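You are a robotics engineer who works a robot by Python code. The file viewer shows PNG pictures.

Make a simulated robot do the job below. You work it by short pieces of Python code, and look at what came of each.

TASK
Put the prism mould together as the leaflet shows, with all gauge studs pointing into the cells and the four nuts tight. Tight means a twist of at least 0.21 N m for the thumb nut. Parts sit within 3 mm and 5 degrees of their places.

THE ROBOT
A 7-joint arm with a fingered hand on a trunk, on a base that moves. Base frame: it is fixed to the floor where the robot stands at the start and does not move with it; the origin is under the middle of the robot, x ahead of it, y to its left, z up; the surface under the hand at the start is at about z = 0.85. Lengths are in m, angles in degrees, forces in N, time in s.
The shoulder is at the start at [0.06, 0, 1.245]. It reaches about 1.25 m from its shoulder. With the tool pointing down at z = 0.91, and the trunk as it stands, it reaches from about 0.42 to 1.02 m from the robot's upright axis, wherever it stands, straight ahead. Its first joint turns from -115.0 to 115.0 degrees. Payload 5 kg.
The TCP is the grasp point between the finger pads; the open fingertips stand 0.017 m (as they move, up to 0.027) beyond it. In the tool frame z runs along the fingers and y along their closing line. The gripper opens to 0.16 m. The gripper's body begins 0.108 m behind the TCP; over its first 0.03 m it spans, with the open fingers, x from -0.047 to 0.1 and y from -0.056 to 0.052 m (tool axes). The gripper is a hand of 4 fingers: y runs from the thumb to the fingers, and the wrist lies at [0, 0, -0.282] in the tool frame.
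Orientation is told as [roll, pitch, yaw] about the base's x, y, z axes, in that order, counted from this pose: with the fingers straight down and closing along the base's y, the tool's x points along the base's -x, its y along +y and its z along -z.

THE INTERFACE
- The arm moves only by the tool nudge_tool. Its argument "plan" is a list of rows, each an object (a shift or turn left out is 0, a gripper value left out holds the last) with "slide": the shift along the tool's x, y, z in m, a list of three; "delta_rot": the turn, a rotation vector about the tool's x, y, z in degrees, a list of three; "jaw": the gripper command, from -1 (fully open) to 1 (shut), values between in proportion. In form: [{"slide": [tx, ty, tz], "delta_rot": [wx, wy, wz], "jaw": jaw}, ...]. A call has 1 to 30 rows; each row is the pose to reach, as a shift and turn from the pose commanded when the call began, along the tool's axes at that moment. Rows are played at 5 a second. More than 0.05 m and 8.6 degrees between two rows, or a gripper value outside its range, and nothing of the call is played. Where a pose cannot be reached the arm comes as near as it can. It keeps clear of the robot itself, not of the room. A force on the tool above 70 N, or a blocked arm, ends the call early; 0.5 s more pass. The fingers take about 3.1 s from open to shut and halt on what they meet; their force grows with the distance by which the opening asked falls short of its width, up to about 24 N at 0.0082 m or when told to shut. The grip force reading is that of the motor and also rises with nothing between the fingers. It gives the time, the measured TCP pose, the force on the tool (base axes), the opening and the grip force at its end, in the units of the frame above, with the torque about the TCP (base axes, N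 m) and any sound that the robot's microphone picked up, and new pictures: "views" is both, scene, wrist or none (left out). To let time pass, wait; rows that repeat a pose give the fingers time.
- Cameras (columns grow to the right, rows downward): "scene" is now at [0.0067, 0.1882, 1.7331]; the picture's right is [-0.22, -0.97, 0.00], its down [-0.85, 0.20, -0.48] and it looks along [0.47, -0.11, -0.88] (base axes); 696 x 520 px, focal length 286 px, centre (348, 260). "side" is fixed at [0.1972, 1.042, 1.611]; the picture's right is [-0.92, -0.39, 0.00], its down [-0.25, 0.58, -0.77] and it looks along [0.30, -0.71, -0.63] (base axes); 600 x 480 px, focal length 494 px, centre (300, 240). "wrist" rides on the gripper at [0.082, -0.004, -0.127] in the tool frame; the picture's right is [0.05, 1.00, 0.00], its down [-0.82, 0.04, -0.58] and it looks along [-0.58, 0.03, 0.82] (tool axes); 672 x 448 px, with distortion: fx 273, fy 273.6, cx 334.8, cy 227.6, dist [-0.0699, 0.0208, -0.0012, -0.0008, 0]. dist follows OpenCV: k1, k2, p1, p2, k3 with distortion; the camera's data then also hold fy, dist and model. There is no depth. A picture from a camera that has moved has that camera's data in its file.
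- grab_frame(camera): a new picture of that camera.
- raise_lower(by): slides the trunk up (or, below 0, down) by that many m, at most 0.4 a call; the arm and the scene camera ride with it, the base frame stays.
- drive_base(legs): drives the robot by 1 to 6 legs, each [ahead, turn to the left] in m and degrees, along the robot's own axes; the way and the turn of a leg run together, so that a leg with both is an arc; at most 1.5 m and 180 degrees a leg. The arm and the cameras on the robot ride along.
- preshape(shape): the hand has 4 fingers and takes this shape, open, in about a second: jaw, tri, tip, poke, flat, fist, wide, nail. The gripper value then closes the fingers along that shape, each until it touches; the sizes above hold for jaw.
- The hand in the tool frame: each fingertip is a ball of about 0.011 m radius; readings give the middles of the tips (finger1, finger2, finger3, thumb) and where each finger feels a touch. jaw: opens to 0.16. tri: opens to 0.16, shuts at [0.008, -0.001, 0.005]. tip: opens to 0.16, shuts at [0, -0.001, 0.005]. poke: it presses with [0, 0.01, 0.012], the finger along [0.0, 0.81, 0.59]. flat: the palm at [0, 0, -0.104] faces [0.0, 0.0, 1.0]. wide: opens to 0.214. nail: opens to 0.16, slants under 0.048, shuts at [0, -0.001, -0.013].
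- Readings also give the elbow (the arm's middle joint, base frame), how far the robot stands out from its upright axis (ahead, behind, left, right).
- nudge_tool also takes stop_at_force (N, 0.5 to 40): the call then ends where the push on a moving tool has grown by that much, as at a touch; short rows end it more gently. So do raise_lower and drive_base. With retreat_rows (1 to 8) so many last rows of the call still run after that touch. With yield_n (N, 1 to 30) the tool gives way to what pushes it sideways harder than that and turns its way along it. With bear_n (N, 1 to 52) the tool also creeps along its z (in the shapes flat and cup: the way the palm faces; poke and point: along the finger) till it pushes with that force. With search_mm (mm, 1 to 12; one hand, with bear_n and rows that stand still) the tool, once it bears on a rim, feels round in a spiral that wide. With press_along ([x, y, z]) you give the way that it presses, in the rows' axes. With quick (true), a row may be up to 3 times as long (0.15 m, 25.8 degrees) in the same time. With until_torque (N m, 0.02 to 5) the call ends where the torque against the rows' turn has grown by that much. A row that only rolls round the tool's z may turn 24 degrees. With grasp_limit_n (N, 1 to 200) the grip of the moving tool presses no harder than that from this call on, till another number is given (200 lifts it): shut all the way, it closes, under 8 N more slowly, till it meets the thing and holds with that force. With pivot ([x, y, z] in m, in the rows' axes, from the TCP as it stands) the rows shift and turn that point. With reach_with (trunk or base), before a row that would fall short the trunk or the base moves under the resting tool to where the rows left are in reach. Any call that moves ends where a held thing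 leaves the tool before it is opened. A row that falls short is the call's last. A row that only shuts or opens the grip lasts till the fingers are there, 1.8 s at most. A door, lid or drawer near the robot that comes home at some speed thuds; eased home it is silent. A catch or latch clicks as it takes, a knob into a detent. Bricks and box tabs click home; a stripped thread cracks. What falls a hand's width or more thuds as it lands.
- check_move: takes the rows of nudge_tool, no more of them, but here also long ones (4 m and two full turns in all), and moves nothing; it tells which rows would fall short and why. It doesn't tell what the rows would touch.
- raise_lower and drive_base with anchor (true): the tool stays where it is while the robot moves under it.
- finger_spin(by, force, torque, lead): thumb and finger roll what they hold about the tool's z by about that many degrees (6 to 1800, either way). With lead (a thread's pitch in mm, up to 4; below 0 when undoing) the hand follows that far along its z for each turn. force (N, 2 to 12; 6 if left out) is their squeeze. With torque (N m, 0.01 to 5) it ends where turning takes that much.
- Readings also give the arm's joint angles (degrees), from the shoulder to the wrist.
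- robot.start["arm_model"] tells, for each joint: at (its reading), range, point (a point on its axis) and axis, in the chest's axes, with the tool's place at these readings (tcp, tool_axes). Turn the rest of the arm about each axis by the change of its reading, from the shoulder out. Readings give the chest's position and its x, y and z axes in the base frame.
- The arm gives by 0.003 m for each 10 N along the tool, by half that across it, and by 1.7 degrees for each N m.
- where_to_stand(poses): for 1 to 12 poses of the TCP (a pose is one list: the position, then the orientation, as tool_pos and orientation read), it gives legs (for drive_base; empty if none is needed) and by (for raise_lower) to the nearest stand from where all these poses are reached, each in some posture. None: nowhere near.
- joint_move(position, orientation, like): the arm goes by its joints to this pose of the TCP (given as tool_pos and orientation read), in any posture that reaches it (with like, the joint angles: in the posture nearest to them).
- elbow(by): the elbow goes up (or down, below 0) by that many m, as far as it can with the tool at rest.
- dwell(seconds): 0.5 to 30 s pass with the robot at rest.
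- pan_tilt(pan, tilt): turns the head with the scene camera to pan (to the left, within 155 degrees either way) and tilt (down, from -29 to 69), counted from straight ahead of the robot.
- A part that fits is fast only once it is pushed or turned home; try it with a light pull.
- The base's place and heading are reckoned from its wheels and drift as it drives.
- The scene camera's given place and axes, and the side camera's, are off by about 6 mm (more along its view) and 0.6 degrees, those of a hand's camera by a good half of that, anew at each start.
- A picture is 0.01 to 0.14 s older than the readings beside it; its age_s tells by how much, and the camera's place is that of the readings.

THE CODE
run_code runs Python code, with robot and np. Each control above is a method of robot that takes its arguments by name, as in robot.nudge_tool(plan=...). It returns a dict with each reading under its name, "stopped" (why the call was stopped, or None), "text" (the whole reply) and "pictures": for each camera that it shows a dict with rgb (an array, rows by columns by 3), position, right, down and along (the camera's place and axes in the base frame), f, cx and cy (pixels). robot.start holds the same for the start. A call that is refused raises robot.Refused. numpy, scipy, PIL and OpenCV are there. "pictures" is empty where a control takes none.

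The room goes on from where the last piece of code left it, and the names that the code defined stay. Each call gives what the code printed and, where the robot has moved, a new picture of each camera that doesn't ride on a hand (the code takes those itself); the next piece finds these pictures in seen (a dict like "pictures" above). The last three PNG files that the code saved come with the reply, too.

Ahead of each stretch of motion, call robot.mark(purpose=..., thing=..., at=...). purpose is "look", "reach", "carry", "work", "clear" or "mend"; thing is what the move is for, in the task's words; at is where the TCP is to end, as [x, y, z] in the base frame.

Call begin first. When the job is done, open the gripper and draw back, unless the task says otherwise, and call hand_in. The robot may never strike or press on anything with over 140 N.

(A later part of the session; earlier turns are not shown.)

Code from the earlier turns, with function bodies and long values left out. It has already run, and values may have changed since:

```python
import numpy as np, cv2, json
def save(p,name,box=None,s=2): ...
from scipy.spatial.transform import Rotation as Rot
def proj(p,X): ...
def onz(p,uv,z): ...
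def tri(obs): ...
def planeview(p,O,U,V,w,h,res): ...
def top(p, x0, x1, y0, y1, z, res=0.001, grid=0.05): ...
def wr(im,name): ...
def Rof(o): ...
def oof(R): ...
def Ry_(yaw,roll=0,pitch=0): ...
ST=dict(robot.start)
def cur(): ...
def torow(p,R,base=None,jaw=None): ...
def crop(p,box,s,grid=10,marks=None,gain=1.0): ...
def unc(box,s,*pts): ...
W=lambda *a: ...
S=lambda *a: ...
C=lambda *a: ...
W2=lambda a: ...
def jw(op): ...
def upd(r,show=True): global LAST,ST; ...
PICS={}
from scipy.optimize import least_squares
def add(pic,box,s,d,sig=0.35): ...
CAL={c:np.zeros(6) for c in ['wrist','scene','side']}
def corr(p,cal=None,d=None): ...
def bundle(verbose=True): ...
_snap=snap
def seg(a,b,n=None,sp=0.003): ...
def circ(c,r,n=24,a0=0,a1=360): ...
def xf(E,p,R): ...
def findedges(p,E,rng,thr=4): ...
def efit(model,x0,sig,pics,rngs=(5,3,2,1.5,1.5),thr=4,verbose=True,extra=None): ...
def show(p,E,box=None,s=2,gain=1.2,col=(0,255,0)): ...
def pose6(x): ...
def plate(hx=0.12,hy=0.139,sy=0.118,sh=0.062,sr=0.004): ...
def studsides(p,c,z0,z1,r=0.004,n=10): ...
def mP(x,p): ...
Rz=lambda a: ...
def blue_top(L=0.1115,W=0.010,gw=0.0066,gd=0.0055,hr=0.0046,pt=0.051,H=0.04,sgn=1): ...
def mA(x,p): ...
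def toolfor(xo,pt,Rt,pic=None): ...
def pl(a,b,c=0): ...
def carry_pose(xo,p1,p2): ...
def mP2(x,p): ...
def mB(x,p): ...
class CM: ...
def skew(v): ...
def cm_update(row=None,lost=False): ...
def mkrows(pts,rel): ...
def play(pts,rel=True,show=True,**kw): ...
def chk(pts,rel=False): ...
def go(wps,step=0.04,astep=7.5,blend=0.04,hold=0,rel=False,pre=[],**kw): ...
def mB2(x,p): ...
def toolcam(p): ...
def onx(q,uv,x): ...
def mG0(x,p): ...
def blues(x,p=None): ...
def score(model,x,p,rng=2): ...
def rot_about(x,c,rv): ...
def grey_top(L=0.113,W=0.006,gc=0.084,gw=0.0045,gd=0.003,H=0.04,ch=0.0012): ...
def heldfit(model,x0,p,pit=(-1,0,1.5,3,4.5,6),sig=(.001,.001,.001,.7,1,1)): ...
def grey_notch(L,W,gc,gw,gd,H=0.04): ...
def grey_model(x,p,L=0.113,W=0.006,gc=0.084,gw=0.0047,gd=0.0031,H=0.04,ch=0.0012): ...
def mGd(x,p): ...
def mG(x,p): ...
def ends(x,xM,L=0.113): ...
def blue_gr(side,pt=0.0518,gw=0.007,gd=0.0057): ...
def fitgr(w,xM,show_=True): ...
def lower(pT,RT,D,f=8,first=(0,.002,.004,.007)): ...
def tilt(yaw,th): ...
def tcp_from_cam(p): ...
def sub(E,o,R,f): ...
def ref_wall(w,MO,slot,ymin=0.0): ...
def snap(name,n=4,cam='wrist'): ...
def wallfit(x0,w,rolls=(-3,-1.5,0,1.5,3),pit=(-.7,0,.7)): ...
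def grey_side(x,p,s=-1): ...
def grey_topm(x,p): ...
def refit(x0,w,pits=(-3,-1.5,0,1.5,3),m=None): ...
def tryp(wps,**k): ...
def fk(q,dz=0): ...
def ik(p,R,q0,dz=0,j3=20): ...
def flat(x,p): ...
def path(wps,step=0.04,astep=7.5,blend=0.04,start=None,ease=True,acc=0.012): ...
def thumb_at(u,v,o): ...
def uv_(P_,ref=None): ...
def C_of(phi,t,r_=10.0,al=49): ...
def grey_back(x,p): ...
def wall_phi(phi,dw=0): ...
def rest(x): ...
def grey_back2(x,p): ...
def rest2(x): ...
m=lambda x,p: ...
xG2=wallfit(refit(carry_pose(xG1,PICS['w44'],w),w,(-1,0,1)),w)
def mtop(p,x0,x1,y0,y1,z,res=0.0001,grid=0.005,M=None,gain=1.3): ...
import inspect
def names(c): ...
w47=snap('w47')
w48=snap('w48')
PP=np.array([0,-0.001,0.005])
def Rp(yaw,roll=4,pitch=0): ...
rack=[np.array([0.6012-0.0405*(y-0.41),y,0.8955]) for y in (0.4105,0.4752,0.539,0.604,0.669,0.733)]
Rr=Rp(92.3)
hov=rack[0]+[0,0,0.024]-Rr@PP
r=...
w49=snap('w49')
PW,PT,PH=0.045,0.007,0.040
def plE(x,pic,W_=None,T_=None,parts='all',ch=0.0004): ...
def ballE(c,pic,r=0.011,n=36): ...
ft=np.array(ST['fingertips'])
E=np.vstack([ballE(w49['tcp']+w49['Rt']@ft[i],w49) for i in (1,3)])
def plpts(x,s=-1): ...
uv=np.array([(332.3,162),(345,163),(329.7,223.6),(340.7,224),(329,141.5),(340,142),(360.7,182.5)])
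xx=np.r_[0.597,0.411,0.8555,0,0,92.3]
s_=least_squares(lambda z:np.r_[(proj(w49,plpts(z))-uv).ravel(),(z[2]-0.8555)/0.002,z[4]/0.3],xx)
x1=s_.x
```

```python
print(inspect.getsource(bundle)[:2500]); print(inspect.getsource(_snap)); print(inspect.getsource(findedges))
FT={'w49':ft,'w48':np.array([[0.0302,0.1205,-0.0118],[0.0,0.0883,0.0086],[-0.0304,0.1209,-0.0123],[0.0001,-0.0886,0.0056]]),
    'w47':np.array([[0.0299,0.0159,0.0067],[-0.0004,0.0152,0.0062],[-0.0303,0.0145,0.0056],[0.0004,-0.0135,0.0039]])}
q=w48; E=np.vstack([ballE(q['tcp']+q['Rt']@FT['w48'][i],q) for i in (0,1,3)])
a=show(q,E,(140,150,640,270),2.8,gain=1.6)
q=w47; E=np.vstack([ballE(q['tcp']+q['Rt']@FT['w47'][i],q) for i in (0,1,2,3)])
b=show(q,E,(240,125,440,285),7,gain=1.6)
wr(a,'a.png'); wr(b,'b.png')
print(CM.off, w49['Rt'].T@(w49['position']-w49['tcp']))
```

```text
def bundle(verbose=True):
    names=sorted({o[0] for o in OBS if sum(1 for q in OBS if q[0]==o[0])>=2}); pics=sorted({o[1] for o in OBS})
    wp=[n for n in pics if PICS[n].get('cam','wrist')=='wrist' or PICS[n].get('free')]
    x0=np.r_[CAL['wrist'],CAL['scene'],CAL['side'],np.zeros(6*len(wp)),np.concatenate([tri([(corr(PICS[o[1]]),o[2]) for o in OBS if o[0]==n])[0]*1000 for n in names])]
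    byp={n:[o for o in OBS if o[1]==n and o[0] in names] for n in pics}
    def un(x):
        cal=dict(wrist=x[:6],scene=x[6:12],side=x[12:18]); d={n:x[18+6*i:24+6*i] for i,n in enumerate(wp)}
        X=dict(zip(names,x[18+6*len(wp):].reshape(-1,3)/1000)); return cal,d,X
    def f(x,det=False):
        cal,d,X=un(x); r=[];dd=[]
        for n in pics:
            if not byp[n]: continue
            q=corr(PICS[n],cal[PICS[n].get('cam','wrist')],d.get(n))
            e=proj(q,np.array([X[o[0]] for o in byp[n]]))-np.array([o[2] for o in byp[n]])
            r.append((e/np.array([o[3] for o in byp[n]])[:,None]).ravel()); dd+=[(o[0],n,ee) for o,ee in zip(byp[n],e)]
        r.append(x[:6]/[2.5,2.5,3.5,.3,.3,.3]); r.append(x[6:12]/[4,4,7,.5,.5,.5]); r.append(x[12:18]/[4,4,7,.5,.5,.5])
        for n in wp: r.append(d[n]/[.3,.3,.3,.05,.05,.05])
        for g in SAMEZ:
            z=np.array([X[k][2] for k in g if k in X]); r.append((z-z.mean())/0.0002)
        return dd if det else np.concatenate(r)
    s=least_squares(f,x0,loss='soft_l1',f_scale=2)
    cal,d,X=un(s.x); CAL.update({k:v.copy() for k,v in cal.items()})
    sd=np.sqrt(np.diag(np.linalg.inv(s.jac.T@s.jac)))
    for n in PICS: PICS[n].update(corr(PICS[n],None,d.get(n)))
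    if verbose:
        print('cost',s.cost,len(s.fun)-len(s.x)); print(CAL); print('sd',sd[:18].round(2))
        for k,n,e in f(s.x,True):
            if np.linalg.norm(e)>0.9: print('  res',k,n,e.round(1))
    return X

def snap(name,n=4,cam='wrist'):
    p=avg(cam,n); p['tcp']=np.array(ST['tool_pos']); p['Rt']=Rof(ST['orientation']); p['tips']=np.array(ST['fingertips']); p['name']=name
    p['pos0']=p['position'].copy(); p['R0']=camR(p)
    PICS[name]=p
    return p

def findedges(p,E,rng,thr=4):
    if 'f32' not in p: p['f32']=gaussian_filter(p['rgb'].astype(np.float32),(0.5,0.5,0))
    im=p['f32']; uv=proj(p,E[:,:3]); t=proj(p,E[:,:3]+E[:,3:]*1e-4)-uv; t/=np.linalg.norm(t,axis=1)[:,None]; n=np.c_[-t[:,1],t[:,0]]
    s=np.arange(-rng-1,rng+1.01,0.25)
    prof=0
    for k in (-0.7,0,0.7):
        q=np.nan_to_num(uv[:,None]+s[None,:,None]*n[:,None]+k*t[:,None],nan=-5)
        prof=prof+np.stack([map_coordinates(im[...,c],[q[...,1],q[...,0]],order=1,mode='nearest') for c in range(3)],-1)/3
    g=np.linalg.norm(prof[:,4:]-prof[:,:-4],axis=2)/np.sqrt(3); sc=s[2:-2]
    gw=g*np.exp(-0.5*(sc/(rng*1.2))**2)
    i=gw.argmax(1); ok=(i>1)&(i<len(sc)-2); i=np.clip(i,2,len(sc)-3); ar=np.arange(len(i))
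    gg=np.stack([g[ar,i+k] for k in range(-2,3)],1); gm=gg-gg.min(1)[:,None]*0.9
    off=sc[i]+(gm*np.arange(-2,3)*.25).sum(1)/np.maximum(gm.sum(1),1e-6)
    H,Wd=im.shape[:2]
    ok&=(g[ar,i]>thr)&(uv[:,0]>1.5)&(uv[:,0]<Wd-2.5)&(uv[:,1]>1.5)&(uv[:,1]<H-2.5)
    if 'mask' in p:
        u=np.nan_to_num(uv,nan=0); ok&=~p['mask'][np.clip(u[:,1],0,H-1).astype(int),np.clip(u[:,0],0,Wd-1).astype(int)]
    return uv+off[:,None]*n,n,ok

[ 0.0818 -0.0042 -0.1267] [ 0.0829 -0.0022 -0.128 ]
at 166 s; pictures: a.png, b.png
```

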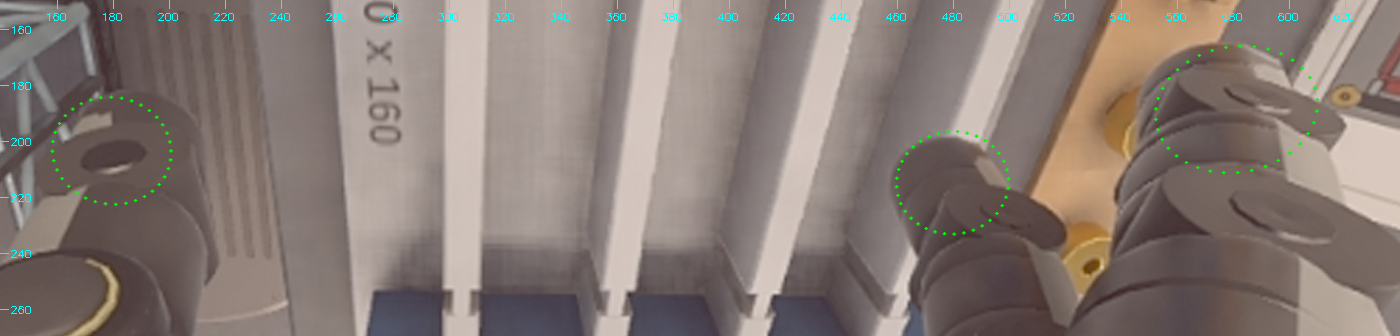

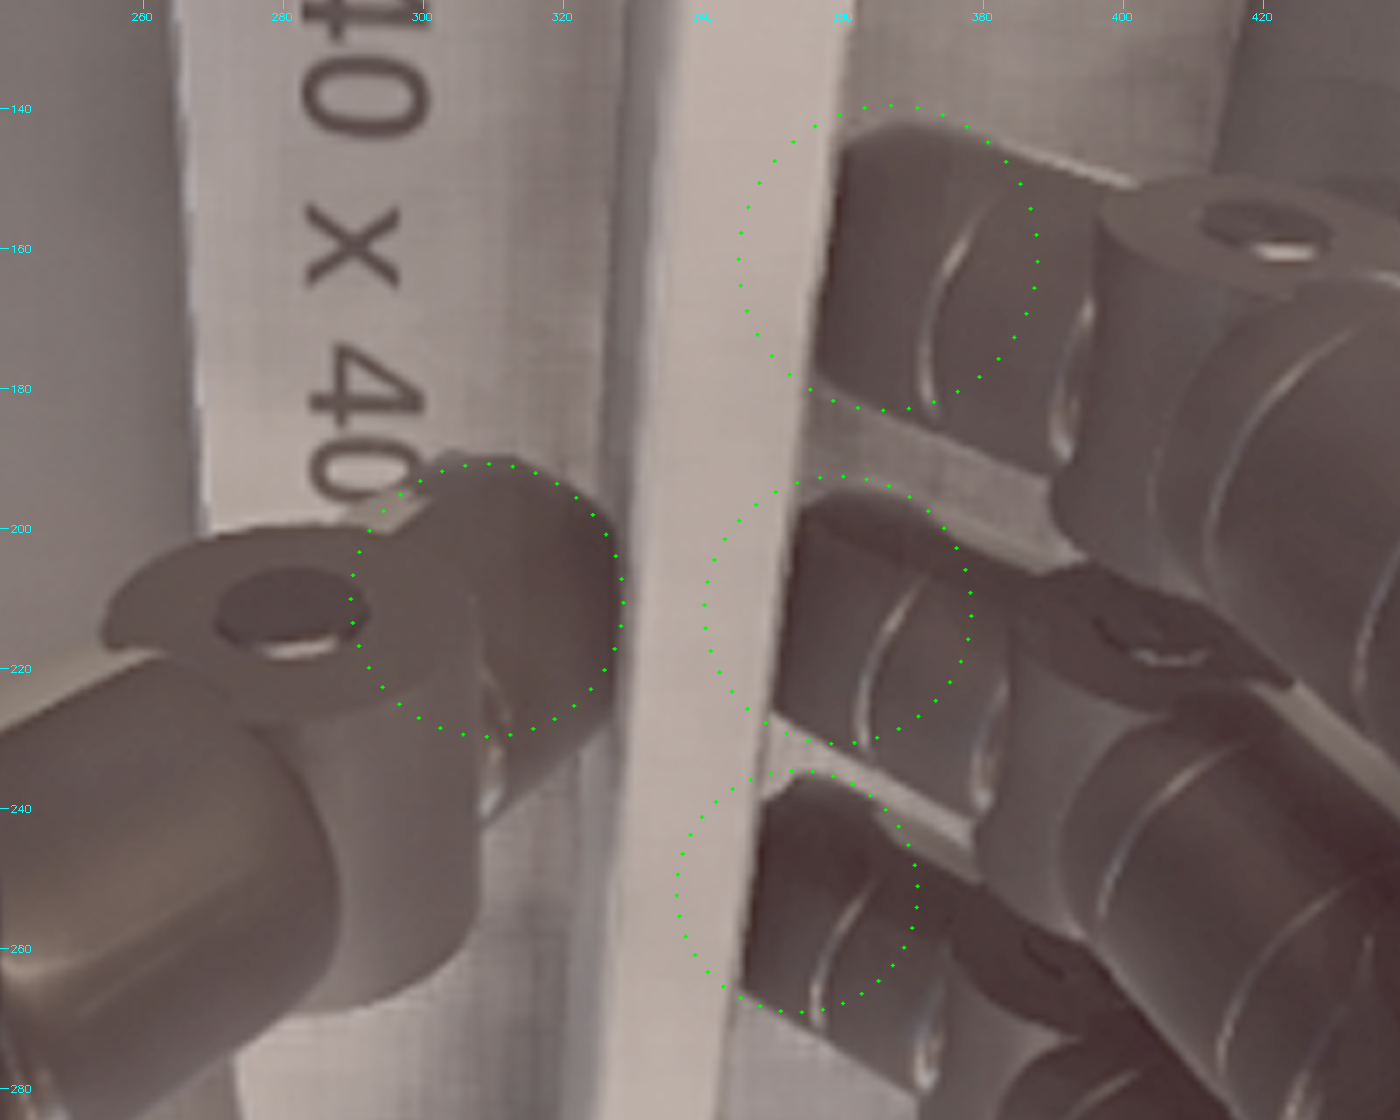

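```python
po,Ro=pose6(xG2); print('wall in tool',PICS['w45']['Rt'].T@(po+Ro@[0,0,0.027]-PICS['w45']['tcp']))
CAL_old={k:v.copy() for k,v in CAL.items()}
CAL['wrist'][0]-=2.5
for k,q in PICS.items():
    if q.get('cam','wrist')=='wrist': q['position']=q['position']-q['R0'][0]*0.0025
s_=least_squares(lambda z:np.r_[(proj(w49,plpts(z))-uv).ravel(),(z[2]-0.8555)/0.002,z[4]/0.3],xx); print(s_.x,s_.fun.round(1)); x1=s_.x
def notchE(x,pic,ends_=(-1,1),walls=range(4),z=0.04):
    # x = mould x,y,z,yaw ; then per wall dx(4), dy(4)
    E=[]
    for i in walls:
        cx=(-0.078+0.052*i)+(x[4+i] if len(x)>4 else 0); dy=x[8+i] if len(x)>8 else 0
        for e in ends_:
            for s in (-1,1):
                E.append(seg([cx+s*.0058,dy+e*.055,z],[cx+s*.0058,dy+e*.077,z],sp=.004))
                E.append(seg([cx+s*.0058,dy+e*.091,z],[cx+s*.0058,dy+e*.106,z],sp=.004))
                E.append(seg([cx+s*.0027,dy+e*.081,z],[cx+s*.0027,dy+e*.087,z],n=3))
                for yy in (.079,.089): E.append(seg([cx+s*.0036,dy+e*yy,z],[cx+s*.0054,dy+e*yy,z],n=2))
            E.append(seg([cx-.004,dy+e*.1125,z],[cx+.004,dy+e*.1125,z],n=3))
    return xf(np.vstack(E),np.array(x[:3]),Rz(x[3]))
xm=efit(notchE,np.r_[0.4195,0.348,0.866,2.33,np.zeros(8)],[.003,.003,.002,.5]+[.0006]*8,[w48],rngs=(3,2,1.5,1.2))
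wr(show(w48,notchE(xm,w48),(280,0,570,295),4),'a.png')
```

```text
wall in tool [0.0003 0.0025 0.0035]
[ 0.5981  0.4116  0.8556  0.7154 -0.0515 93.126 ] [ 0.5  0.5 -0.6 -0.3  0.9  0.6 -0.   0.2  1.3 -0.3  0.  -0.6 -2.2 -0.3  0.1 -0.2]
fit [ 0.4201  0.3475  0.8644  2.2417  0.0004  0.0003 -0.0003 -0.0003  0.0004  0.     -0.0005  0.0001] 
 sd [0.0003 0.0003 0.0001 0.0299 0.0003 0.0003 0.0003 0.0003 0.0003 0.0003 0.0003 0.0003] n 250 med 0.26 inl 0.8
at 166 s; pictures: a.png
```

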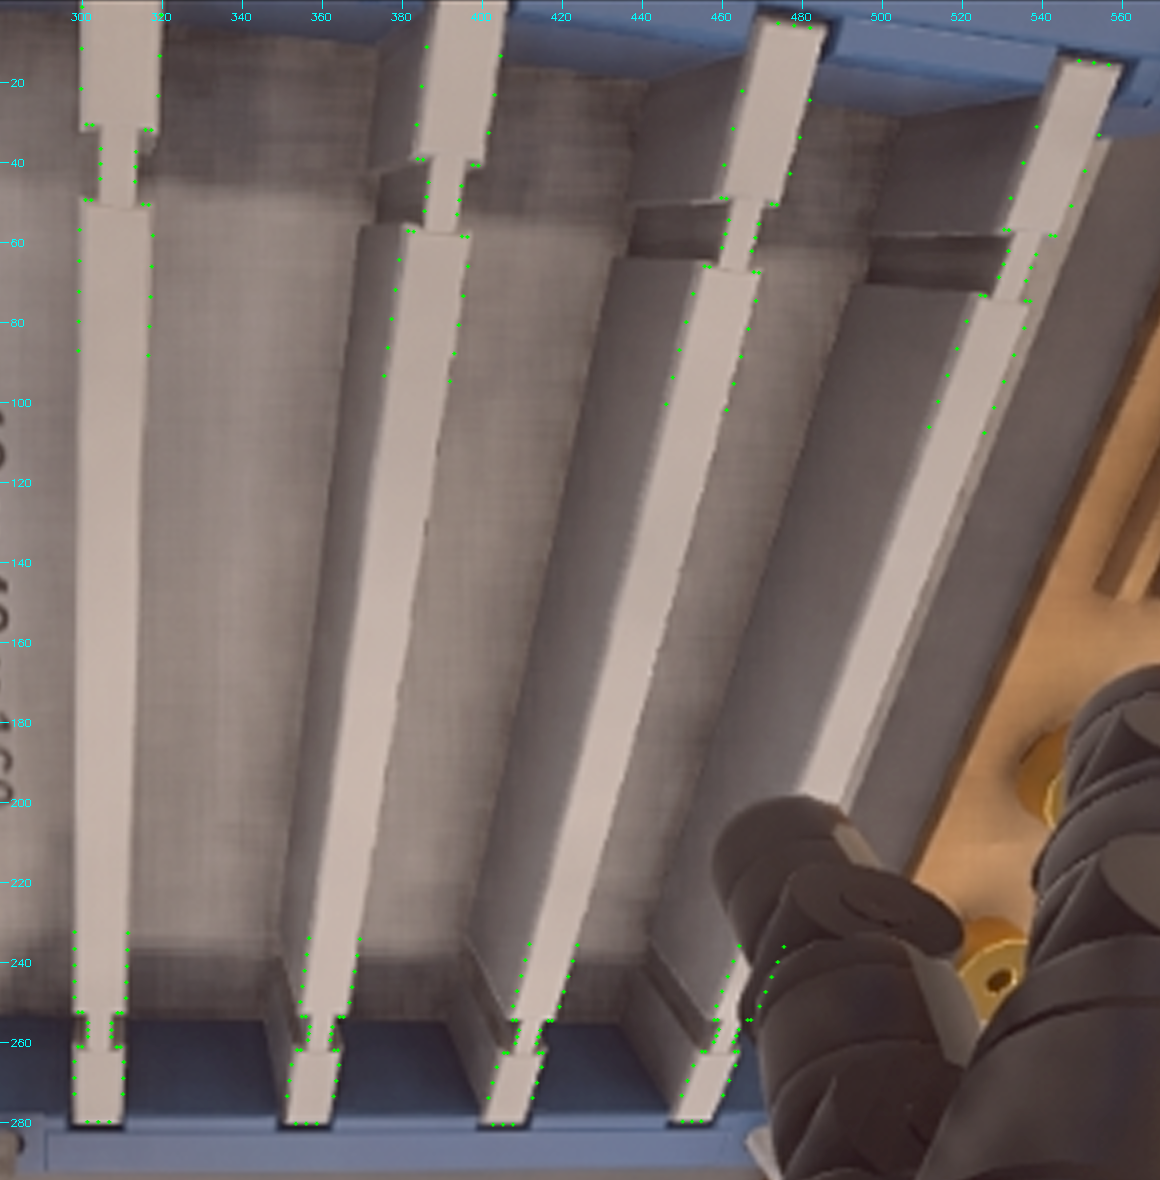

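```python
def pinch(xp,depth=0.0052,lim=12):
    po,Ro=pose6(xp); tc=po+Ro@[0,0,PH-depth]
    Rg=Rp(xp[5]); pg=tc-Rg@PP; pa,Ra=cur(); d=pa[2]-pg[2]
    pts=[(pg+[0,0,h],Rg) for h in (d-0.004,d-0.011,0.008,0.003,0)]
    r=play(pts+[(pg,Rg,0.0)]*2,grasp_limit_n=lim)
    print(r['fingertips'],r.get('touch')); return r,pg,Rg
r,pg,Rg=pinch(x1)
w50=snap('w50'); save(w50,'a.png',s=2); print(pg,cur()[0])
```

```text
t 169.4 pos [0.597, 0.4116, 0.8951] ori [4.2, 0.2, 92.6] F [-5.7, -0.3, 2.4] M [-0.01, 0.23, 0.0] open 0.0079 grip 11.8 stopped None
[[0.0303, 0.1116, -0.0048], [0.0001, 0.014, 0.005], [-0.0297, 0.1125, -0.0036], [-0.0007, -0.0118, 0.0039]] [[0.0291, 0.1048, -0.0008], [-0.0004, 0.0074, 0.0035], [-0.0335, 0.1049, 0.0015], [-0.0005, -0.0016, 0.0049]]
[0.5979 0.4116 0.8955] [0.5963 0.4124 0.8963]
at 169 s; pictures: scene, side, a.png
```

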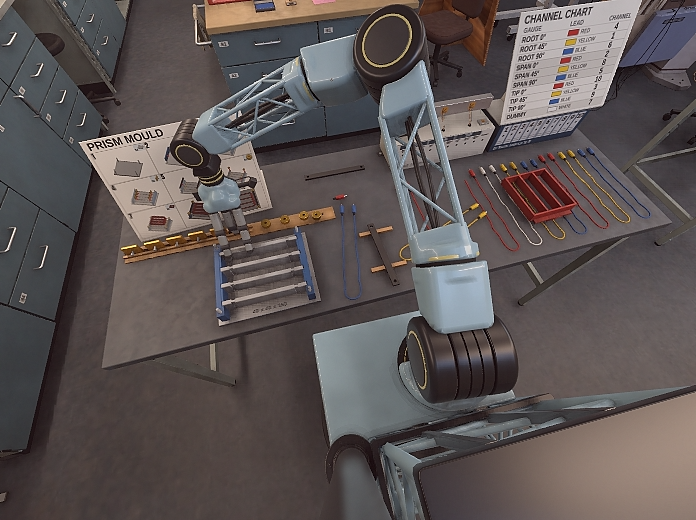

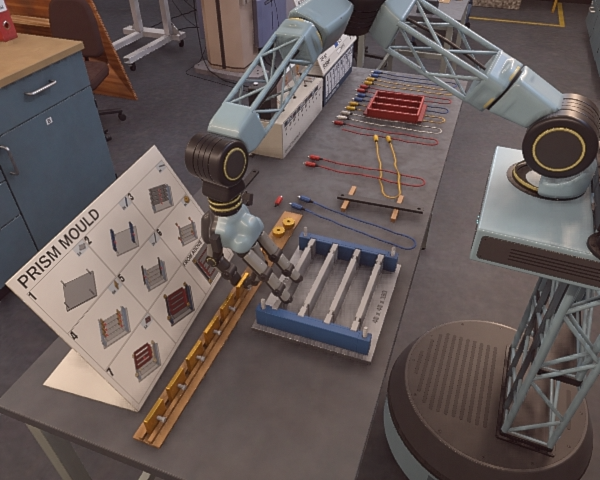

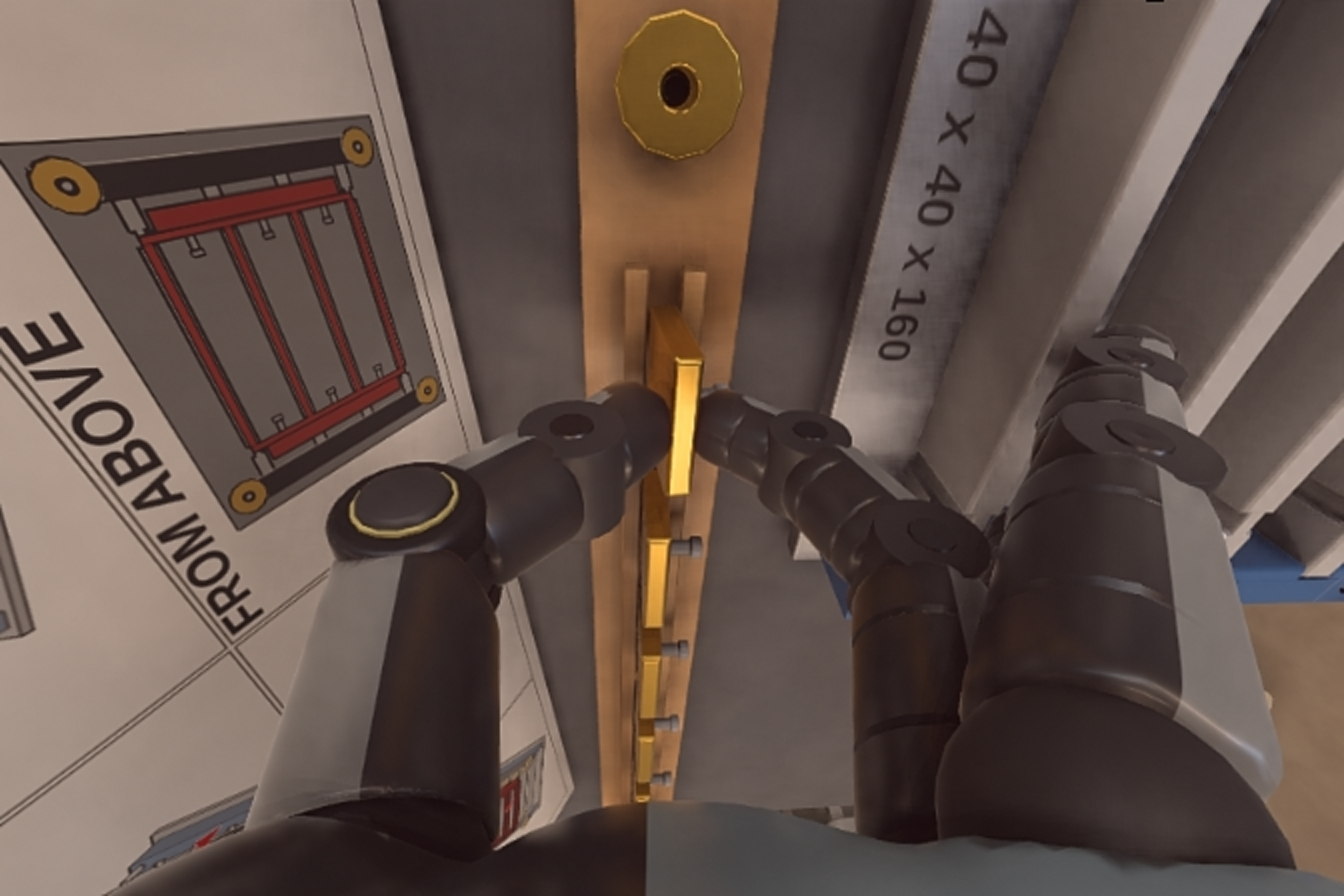

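```python
MO=np.array([0.4201,0.3480,0.8655,2.27]); RM=Rz(MO[3])
def slot(cx,e,h): return MO[:3]+RM@[cx,e*0.084,0.04+h]
pa,Ra=cur()
Rpl=Rp(2.3)
tg=slot(0,-1,0.006)+[0,0,PH-0.005]-Rpl@PP
robot.mark(purpose='carry',thing='first stud plate',at=(tg-[0,0,0.026]).tolist())
r=play([(pa+[0,0,h],Ra) for h in (0.003,0.009,0.018,0.03)])
print(r['fingertips'],r.get('touch'))
w51=snap('w51'); wr(np.hstack([crop(w50,(300,130,400,270),7,grid=10),crop(w51,(300,130,400,270),7,grid=10)]),'a.png')
```

```text
t 170.8 pos [0.5975, 0.4122, 0.9232] ori [4.0, 0.0, 92.9] F [0.3, -0.5, -1.2] M [0.01, 0.01, 0.01] open 0.0077 grip 11.9 stopped None
[[0.0302, 0.1084, -0.0024], [0.0006, 0.0141, 0.0059], [-0.0298, 0.1003, 0.0026], [-0.0007, -0.0118, 0.0039]] [None, [0.0005, 0.007, 0.004], None, [-0.0005, -0.0024, 0.0045]]
at 171 s; pictures: scene, side, a.png
```

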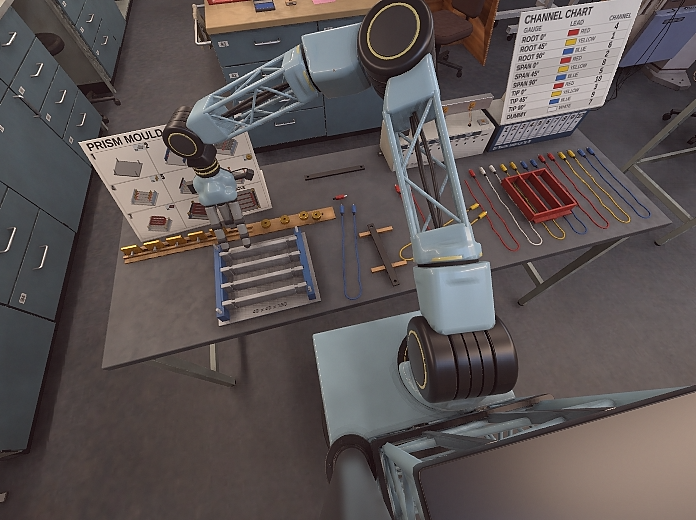

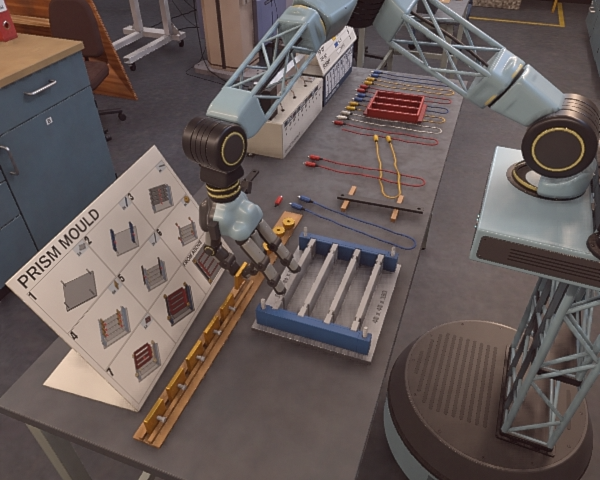

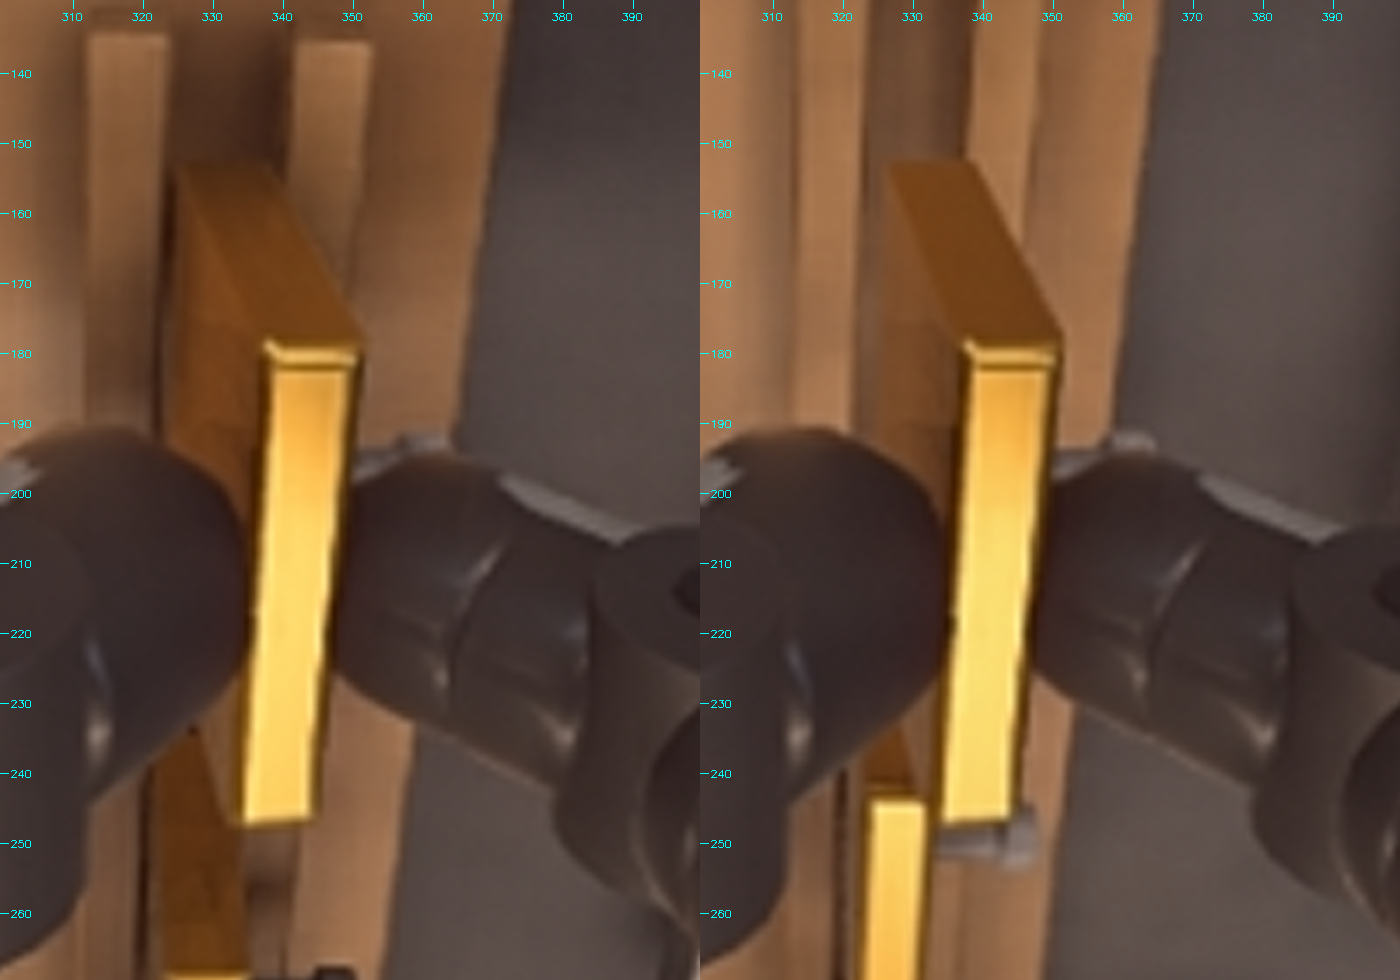

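```python
uv=np.array([(336.7,178.3),(351.7,178.3),(333.3,247.3),(345.8,246.8),(326.5,152.7),(338.8,152.7)])
def fitpl(q,uv,x0,zs=0.002,T_=None):
    def ff(z):
        global PT
        return np.r_[(proj(q,plpts(z)[:len(uv)])-uv).ravel()/0.5,(z[2]-x0[2])/zs,(z[4]-x0[4])/2]
    s=least_squares(ff,x0); print('pl',s.x.round(4),(s.fun[:-2]*.5).round(1)); return s.x
xp=fitpl(w51,uv,np.r_[0.598,0.4116,0.8556+0.027,-7,0,93],zs=0.01)
for T_ in (0.007,0.0075,0.008):
    xq=efit(lambda x,q:plE(x,q,T_=T_,parts='nostud'),xp,[.003,.003,.003,4,2,2],[w51],rngs=(2,1.5,1.2))
def intool(x,q):
    po,Ro=pose6(x); print('top centre in tool',q['Rt'].T@(po+Ro@[0,0,PH]-q['tcp']),'axes',(q['Rt'].T@Ro).T.round(3).tolist())
intool(xp,w51)
wr(show(w51,plE(xp,w51),(300,130,400,270),8),'a.png')
```

```text
pl [ 0.5997  0.4131  0.8853 -5.2191 -1.4203 93.2201] [ 0.8  0.1 -0.9 -0.2  0.6  0.3 -0.6  0.   0.8 -0.1 -0.7 -0.2]
fit [ 0.6002  0.4121  0.8863 -6.254  -0.4433 92.6418] 
 sd [0.0003 0.0003 0.0005 0.4198 0.6349 0.2869] n 46 med 0.1 inl 0.87
fit [ 0.6006  0.4121  0.8862 -7.1435  0.1465 93.1443] 
 sd [0.0003 0.0003 0.0005 0.4191 0.6514 0.3726] n 51 med 0.2 inl 0.8
fit [ 0.6004  0.4121  0.8854 -7.3375  1.8149 93.2791] 
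 sd [0.0002 0.0003 0.0005 0.3573 0.658  0.3513] n 47 med 0.11 inl 0.96
top centre in tool [-0.0002  0.0025  0.0008] axes [[-1.0, 0.007, -0.025], [0.003, 0.987, 0.16], [0.025, 0.16, -0.987]]
at 171 s; pictures: a.png
```

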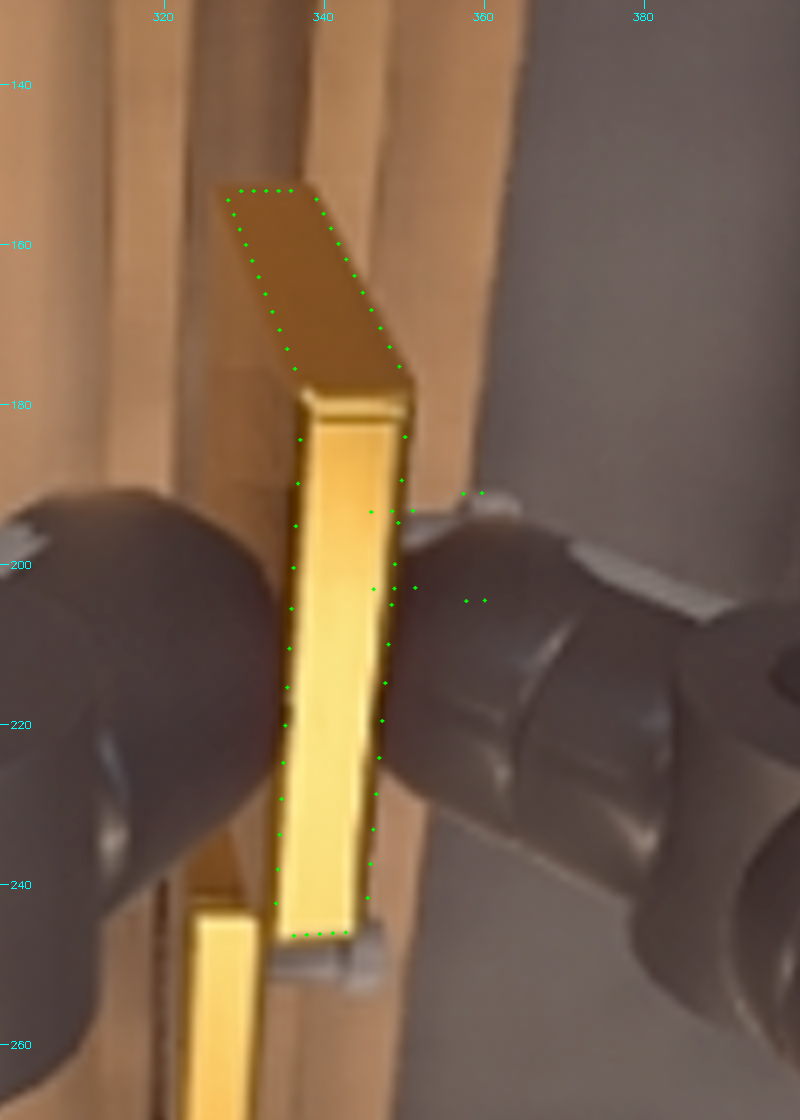

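```python
PT=0.008
def heldpl(q,x0,sp=0.6):
    return efit(lambda x,q:plE(x,q,parts='nostud'),x0,[.002,.002,.003,4,sp,2],[q],rngs=(2.5,1.5,1.2))
xp=heldpl(w51,np.r_[0.6004,0.4121,0.8858,-7.2,0,93.2]); intool(xp,w51)
def plR(yaw,pitch=0,roll=0): return Rot.from_euler('xyz',[roll,pitch,yaw],degrees=True).as_matrix()
pT,RT=toolfor(xp,slot(0,-1,0.006),plR(MO[3]),w51); print(pT,oof(RT))
pa,Ra=cur()
r=go([(pa+[-0.003,-0.003,0.042],Ra),(pT+[0.02,0.015,0.03],Rz(8)@RT),(pT,RT)],step=0.04,astep=8,blend=0.025)
print(r['fingertips'],r.get('touch'),r['joint angles'] if 'joint angles' in r else '')
w52=snap('w52'); save(w52,'a.png',s=2)
```

```text
fit [ 0.6001  0.4121  0.886  -6.616   0.4662 93.9922] 
 sd [0.0003 0.0003 0.0006 0.4221 0.499  0.4154] n 47 med 0.15 inl 0.85
top centre in tool [-0.0004  0.0031  0.0002] axes [[-1.0, 0.018, 0.009], [0.019, 0.983, 0.184], [-0.006, 0.184, -0.983]]
[0.4231 0.2609 0.9511] [10.613  -0.3231  1.1559]
t 172.2 pos [0.5857, 0.4026, 0.9677] ori [4.3, 0.0, 87.4] F [1.0, -0.6, -0.6] M [-0.04, 0.0, 0.0] open 0.0001 grip 5.1 stopped stopped in row 6: the held thing left the tool; the commanded pose is now the measured one
[[0.0304, 0.1239, -0.0142], [-0.0001, 0.0113, 0.0072], [-0.0303, 0.1232, -0.0123], [0.0, -0.0105, 0.0047]] None [8.3, 55.7, 69.8, 99.6, -52.2, 68.6, -100.9]
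at 172 s; pictures: scene, side, a.png
```

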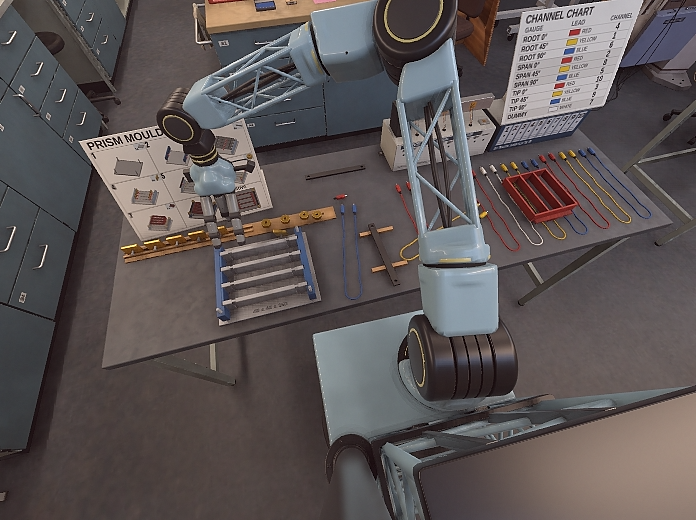

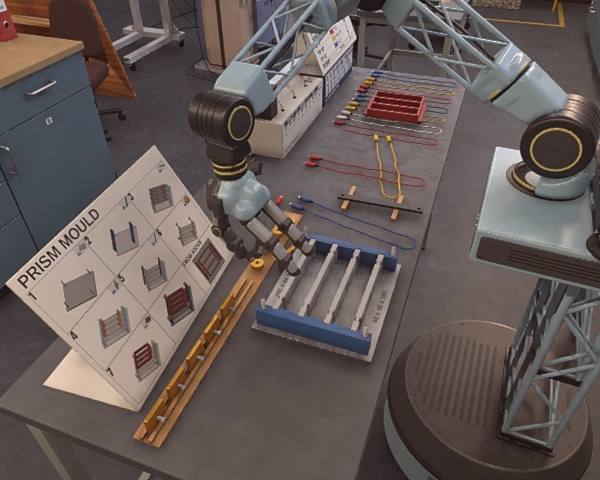

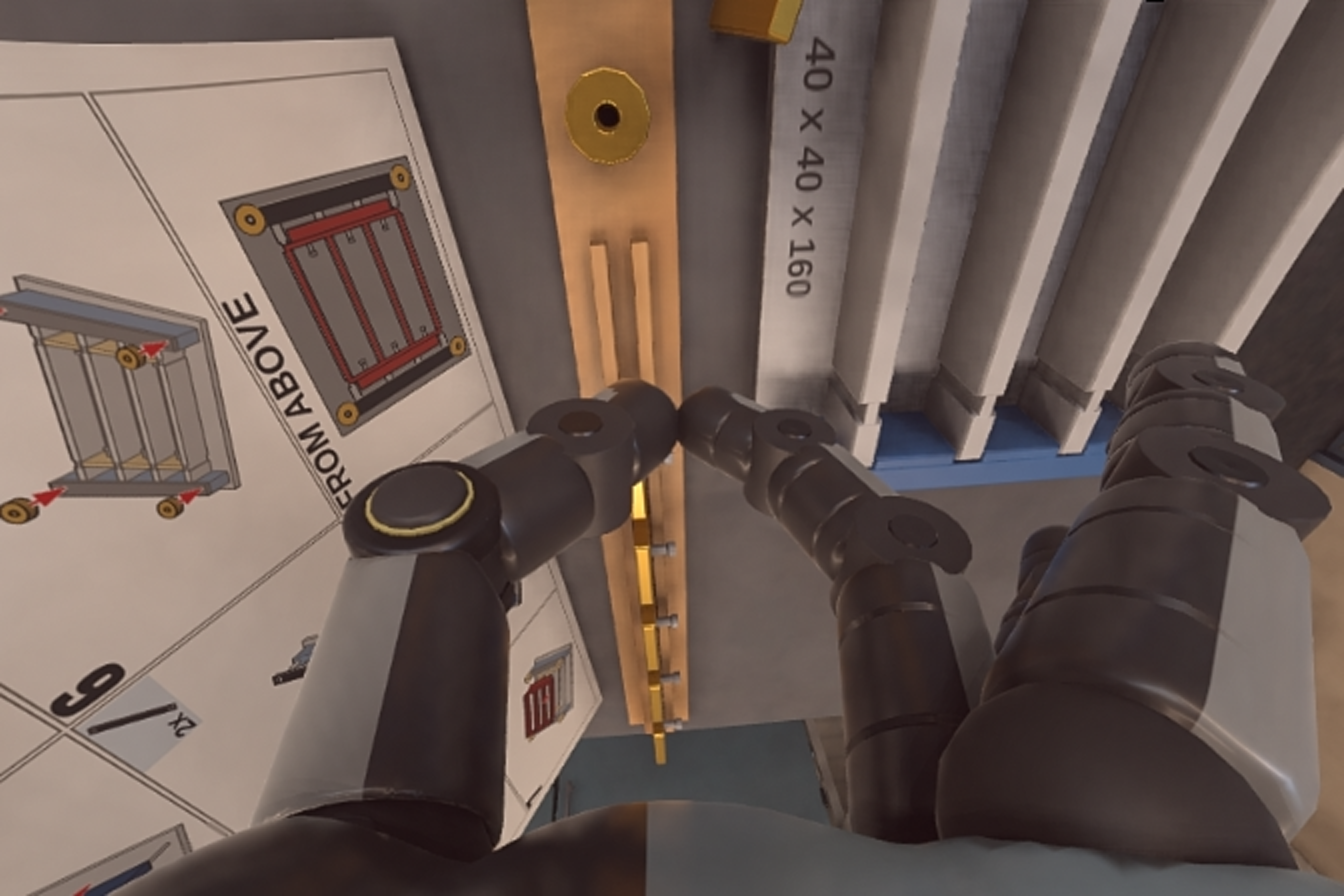

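```python
print(LAST['text'])
s53=snap('s53',8,'scene'); d53=snap('d53',8,'side')
wr(crop(s53,(230,195,340,265),12,grid=10,gain=1.2),'a.png')
wr(crop(d53,(235,200,335,290),12,grid=10,gain=1.2),'b.png')
wr(crop(w52,(270,0,430,100),8,grid=10,gain=1.3),'c.png')
print(onz(w52,(303.5,58),0.875),onz(w49,(343,48),0.875))
```

```text
clock: 172.2
tool_pos: [0.5857, 0.4026, 0.9677]
orientation: [4.3, 0.0, 87.4]
wrist_force: [1.0, -0.6, -0.6]
moment: [-0.04, 0.0, 0.0]
opening: 0.0001
gripper_force: 5.1
shape: tip
fingertips: [[0.0304, 0.1239, -0.0142], [-0.0001, 0.0113, 0.0072], [-0.0303, 0.1232, -0.0123], [0.0, -0.0105, 0.0047]]
joint angles: [8.3, 55.7, 69.8, 99.6, -52.2, 68.6, -100.9]
elbow: [0.4811, -0.0197, 1.3984]
joints allow a turn about the tool's z of: [360.0, -80.0]
trunk travel left (down, up): [-0.485, 0.505]
robot x, y, heading: [0.0001, 0.0053, 0.0]
stands out: [0.66, 0.31, 0.455, 0.35]
chest position: [-0.0001, 0.0007, 1.1298]
chest axes: [[1.0, 0.0001, -0.0002], [-0.0001, 1.0, -0.0004], [0.0002, 0.0004, 1.0]]
head pan, tilt: [-12.8, 61.1]
stopped in row 6: the held thing left the tool; the commanded pose is now the measured one
[0.6025 0.3285 0.875 ] [0.6017 0.3306 0.875 ]
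at 172 s; pictures: a.png, b.png, c.png
```

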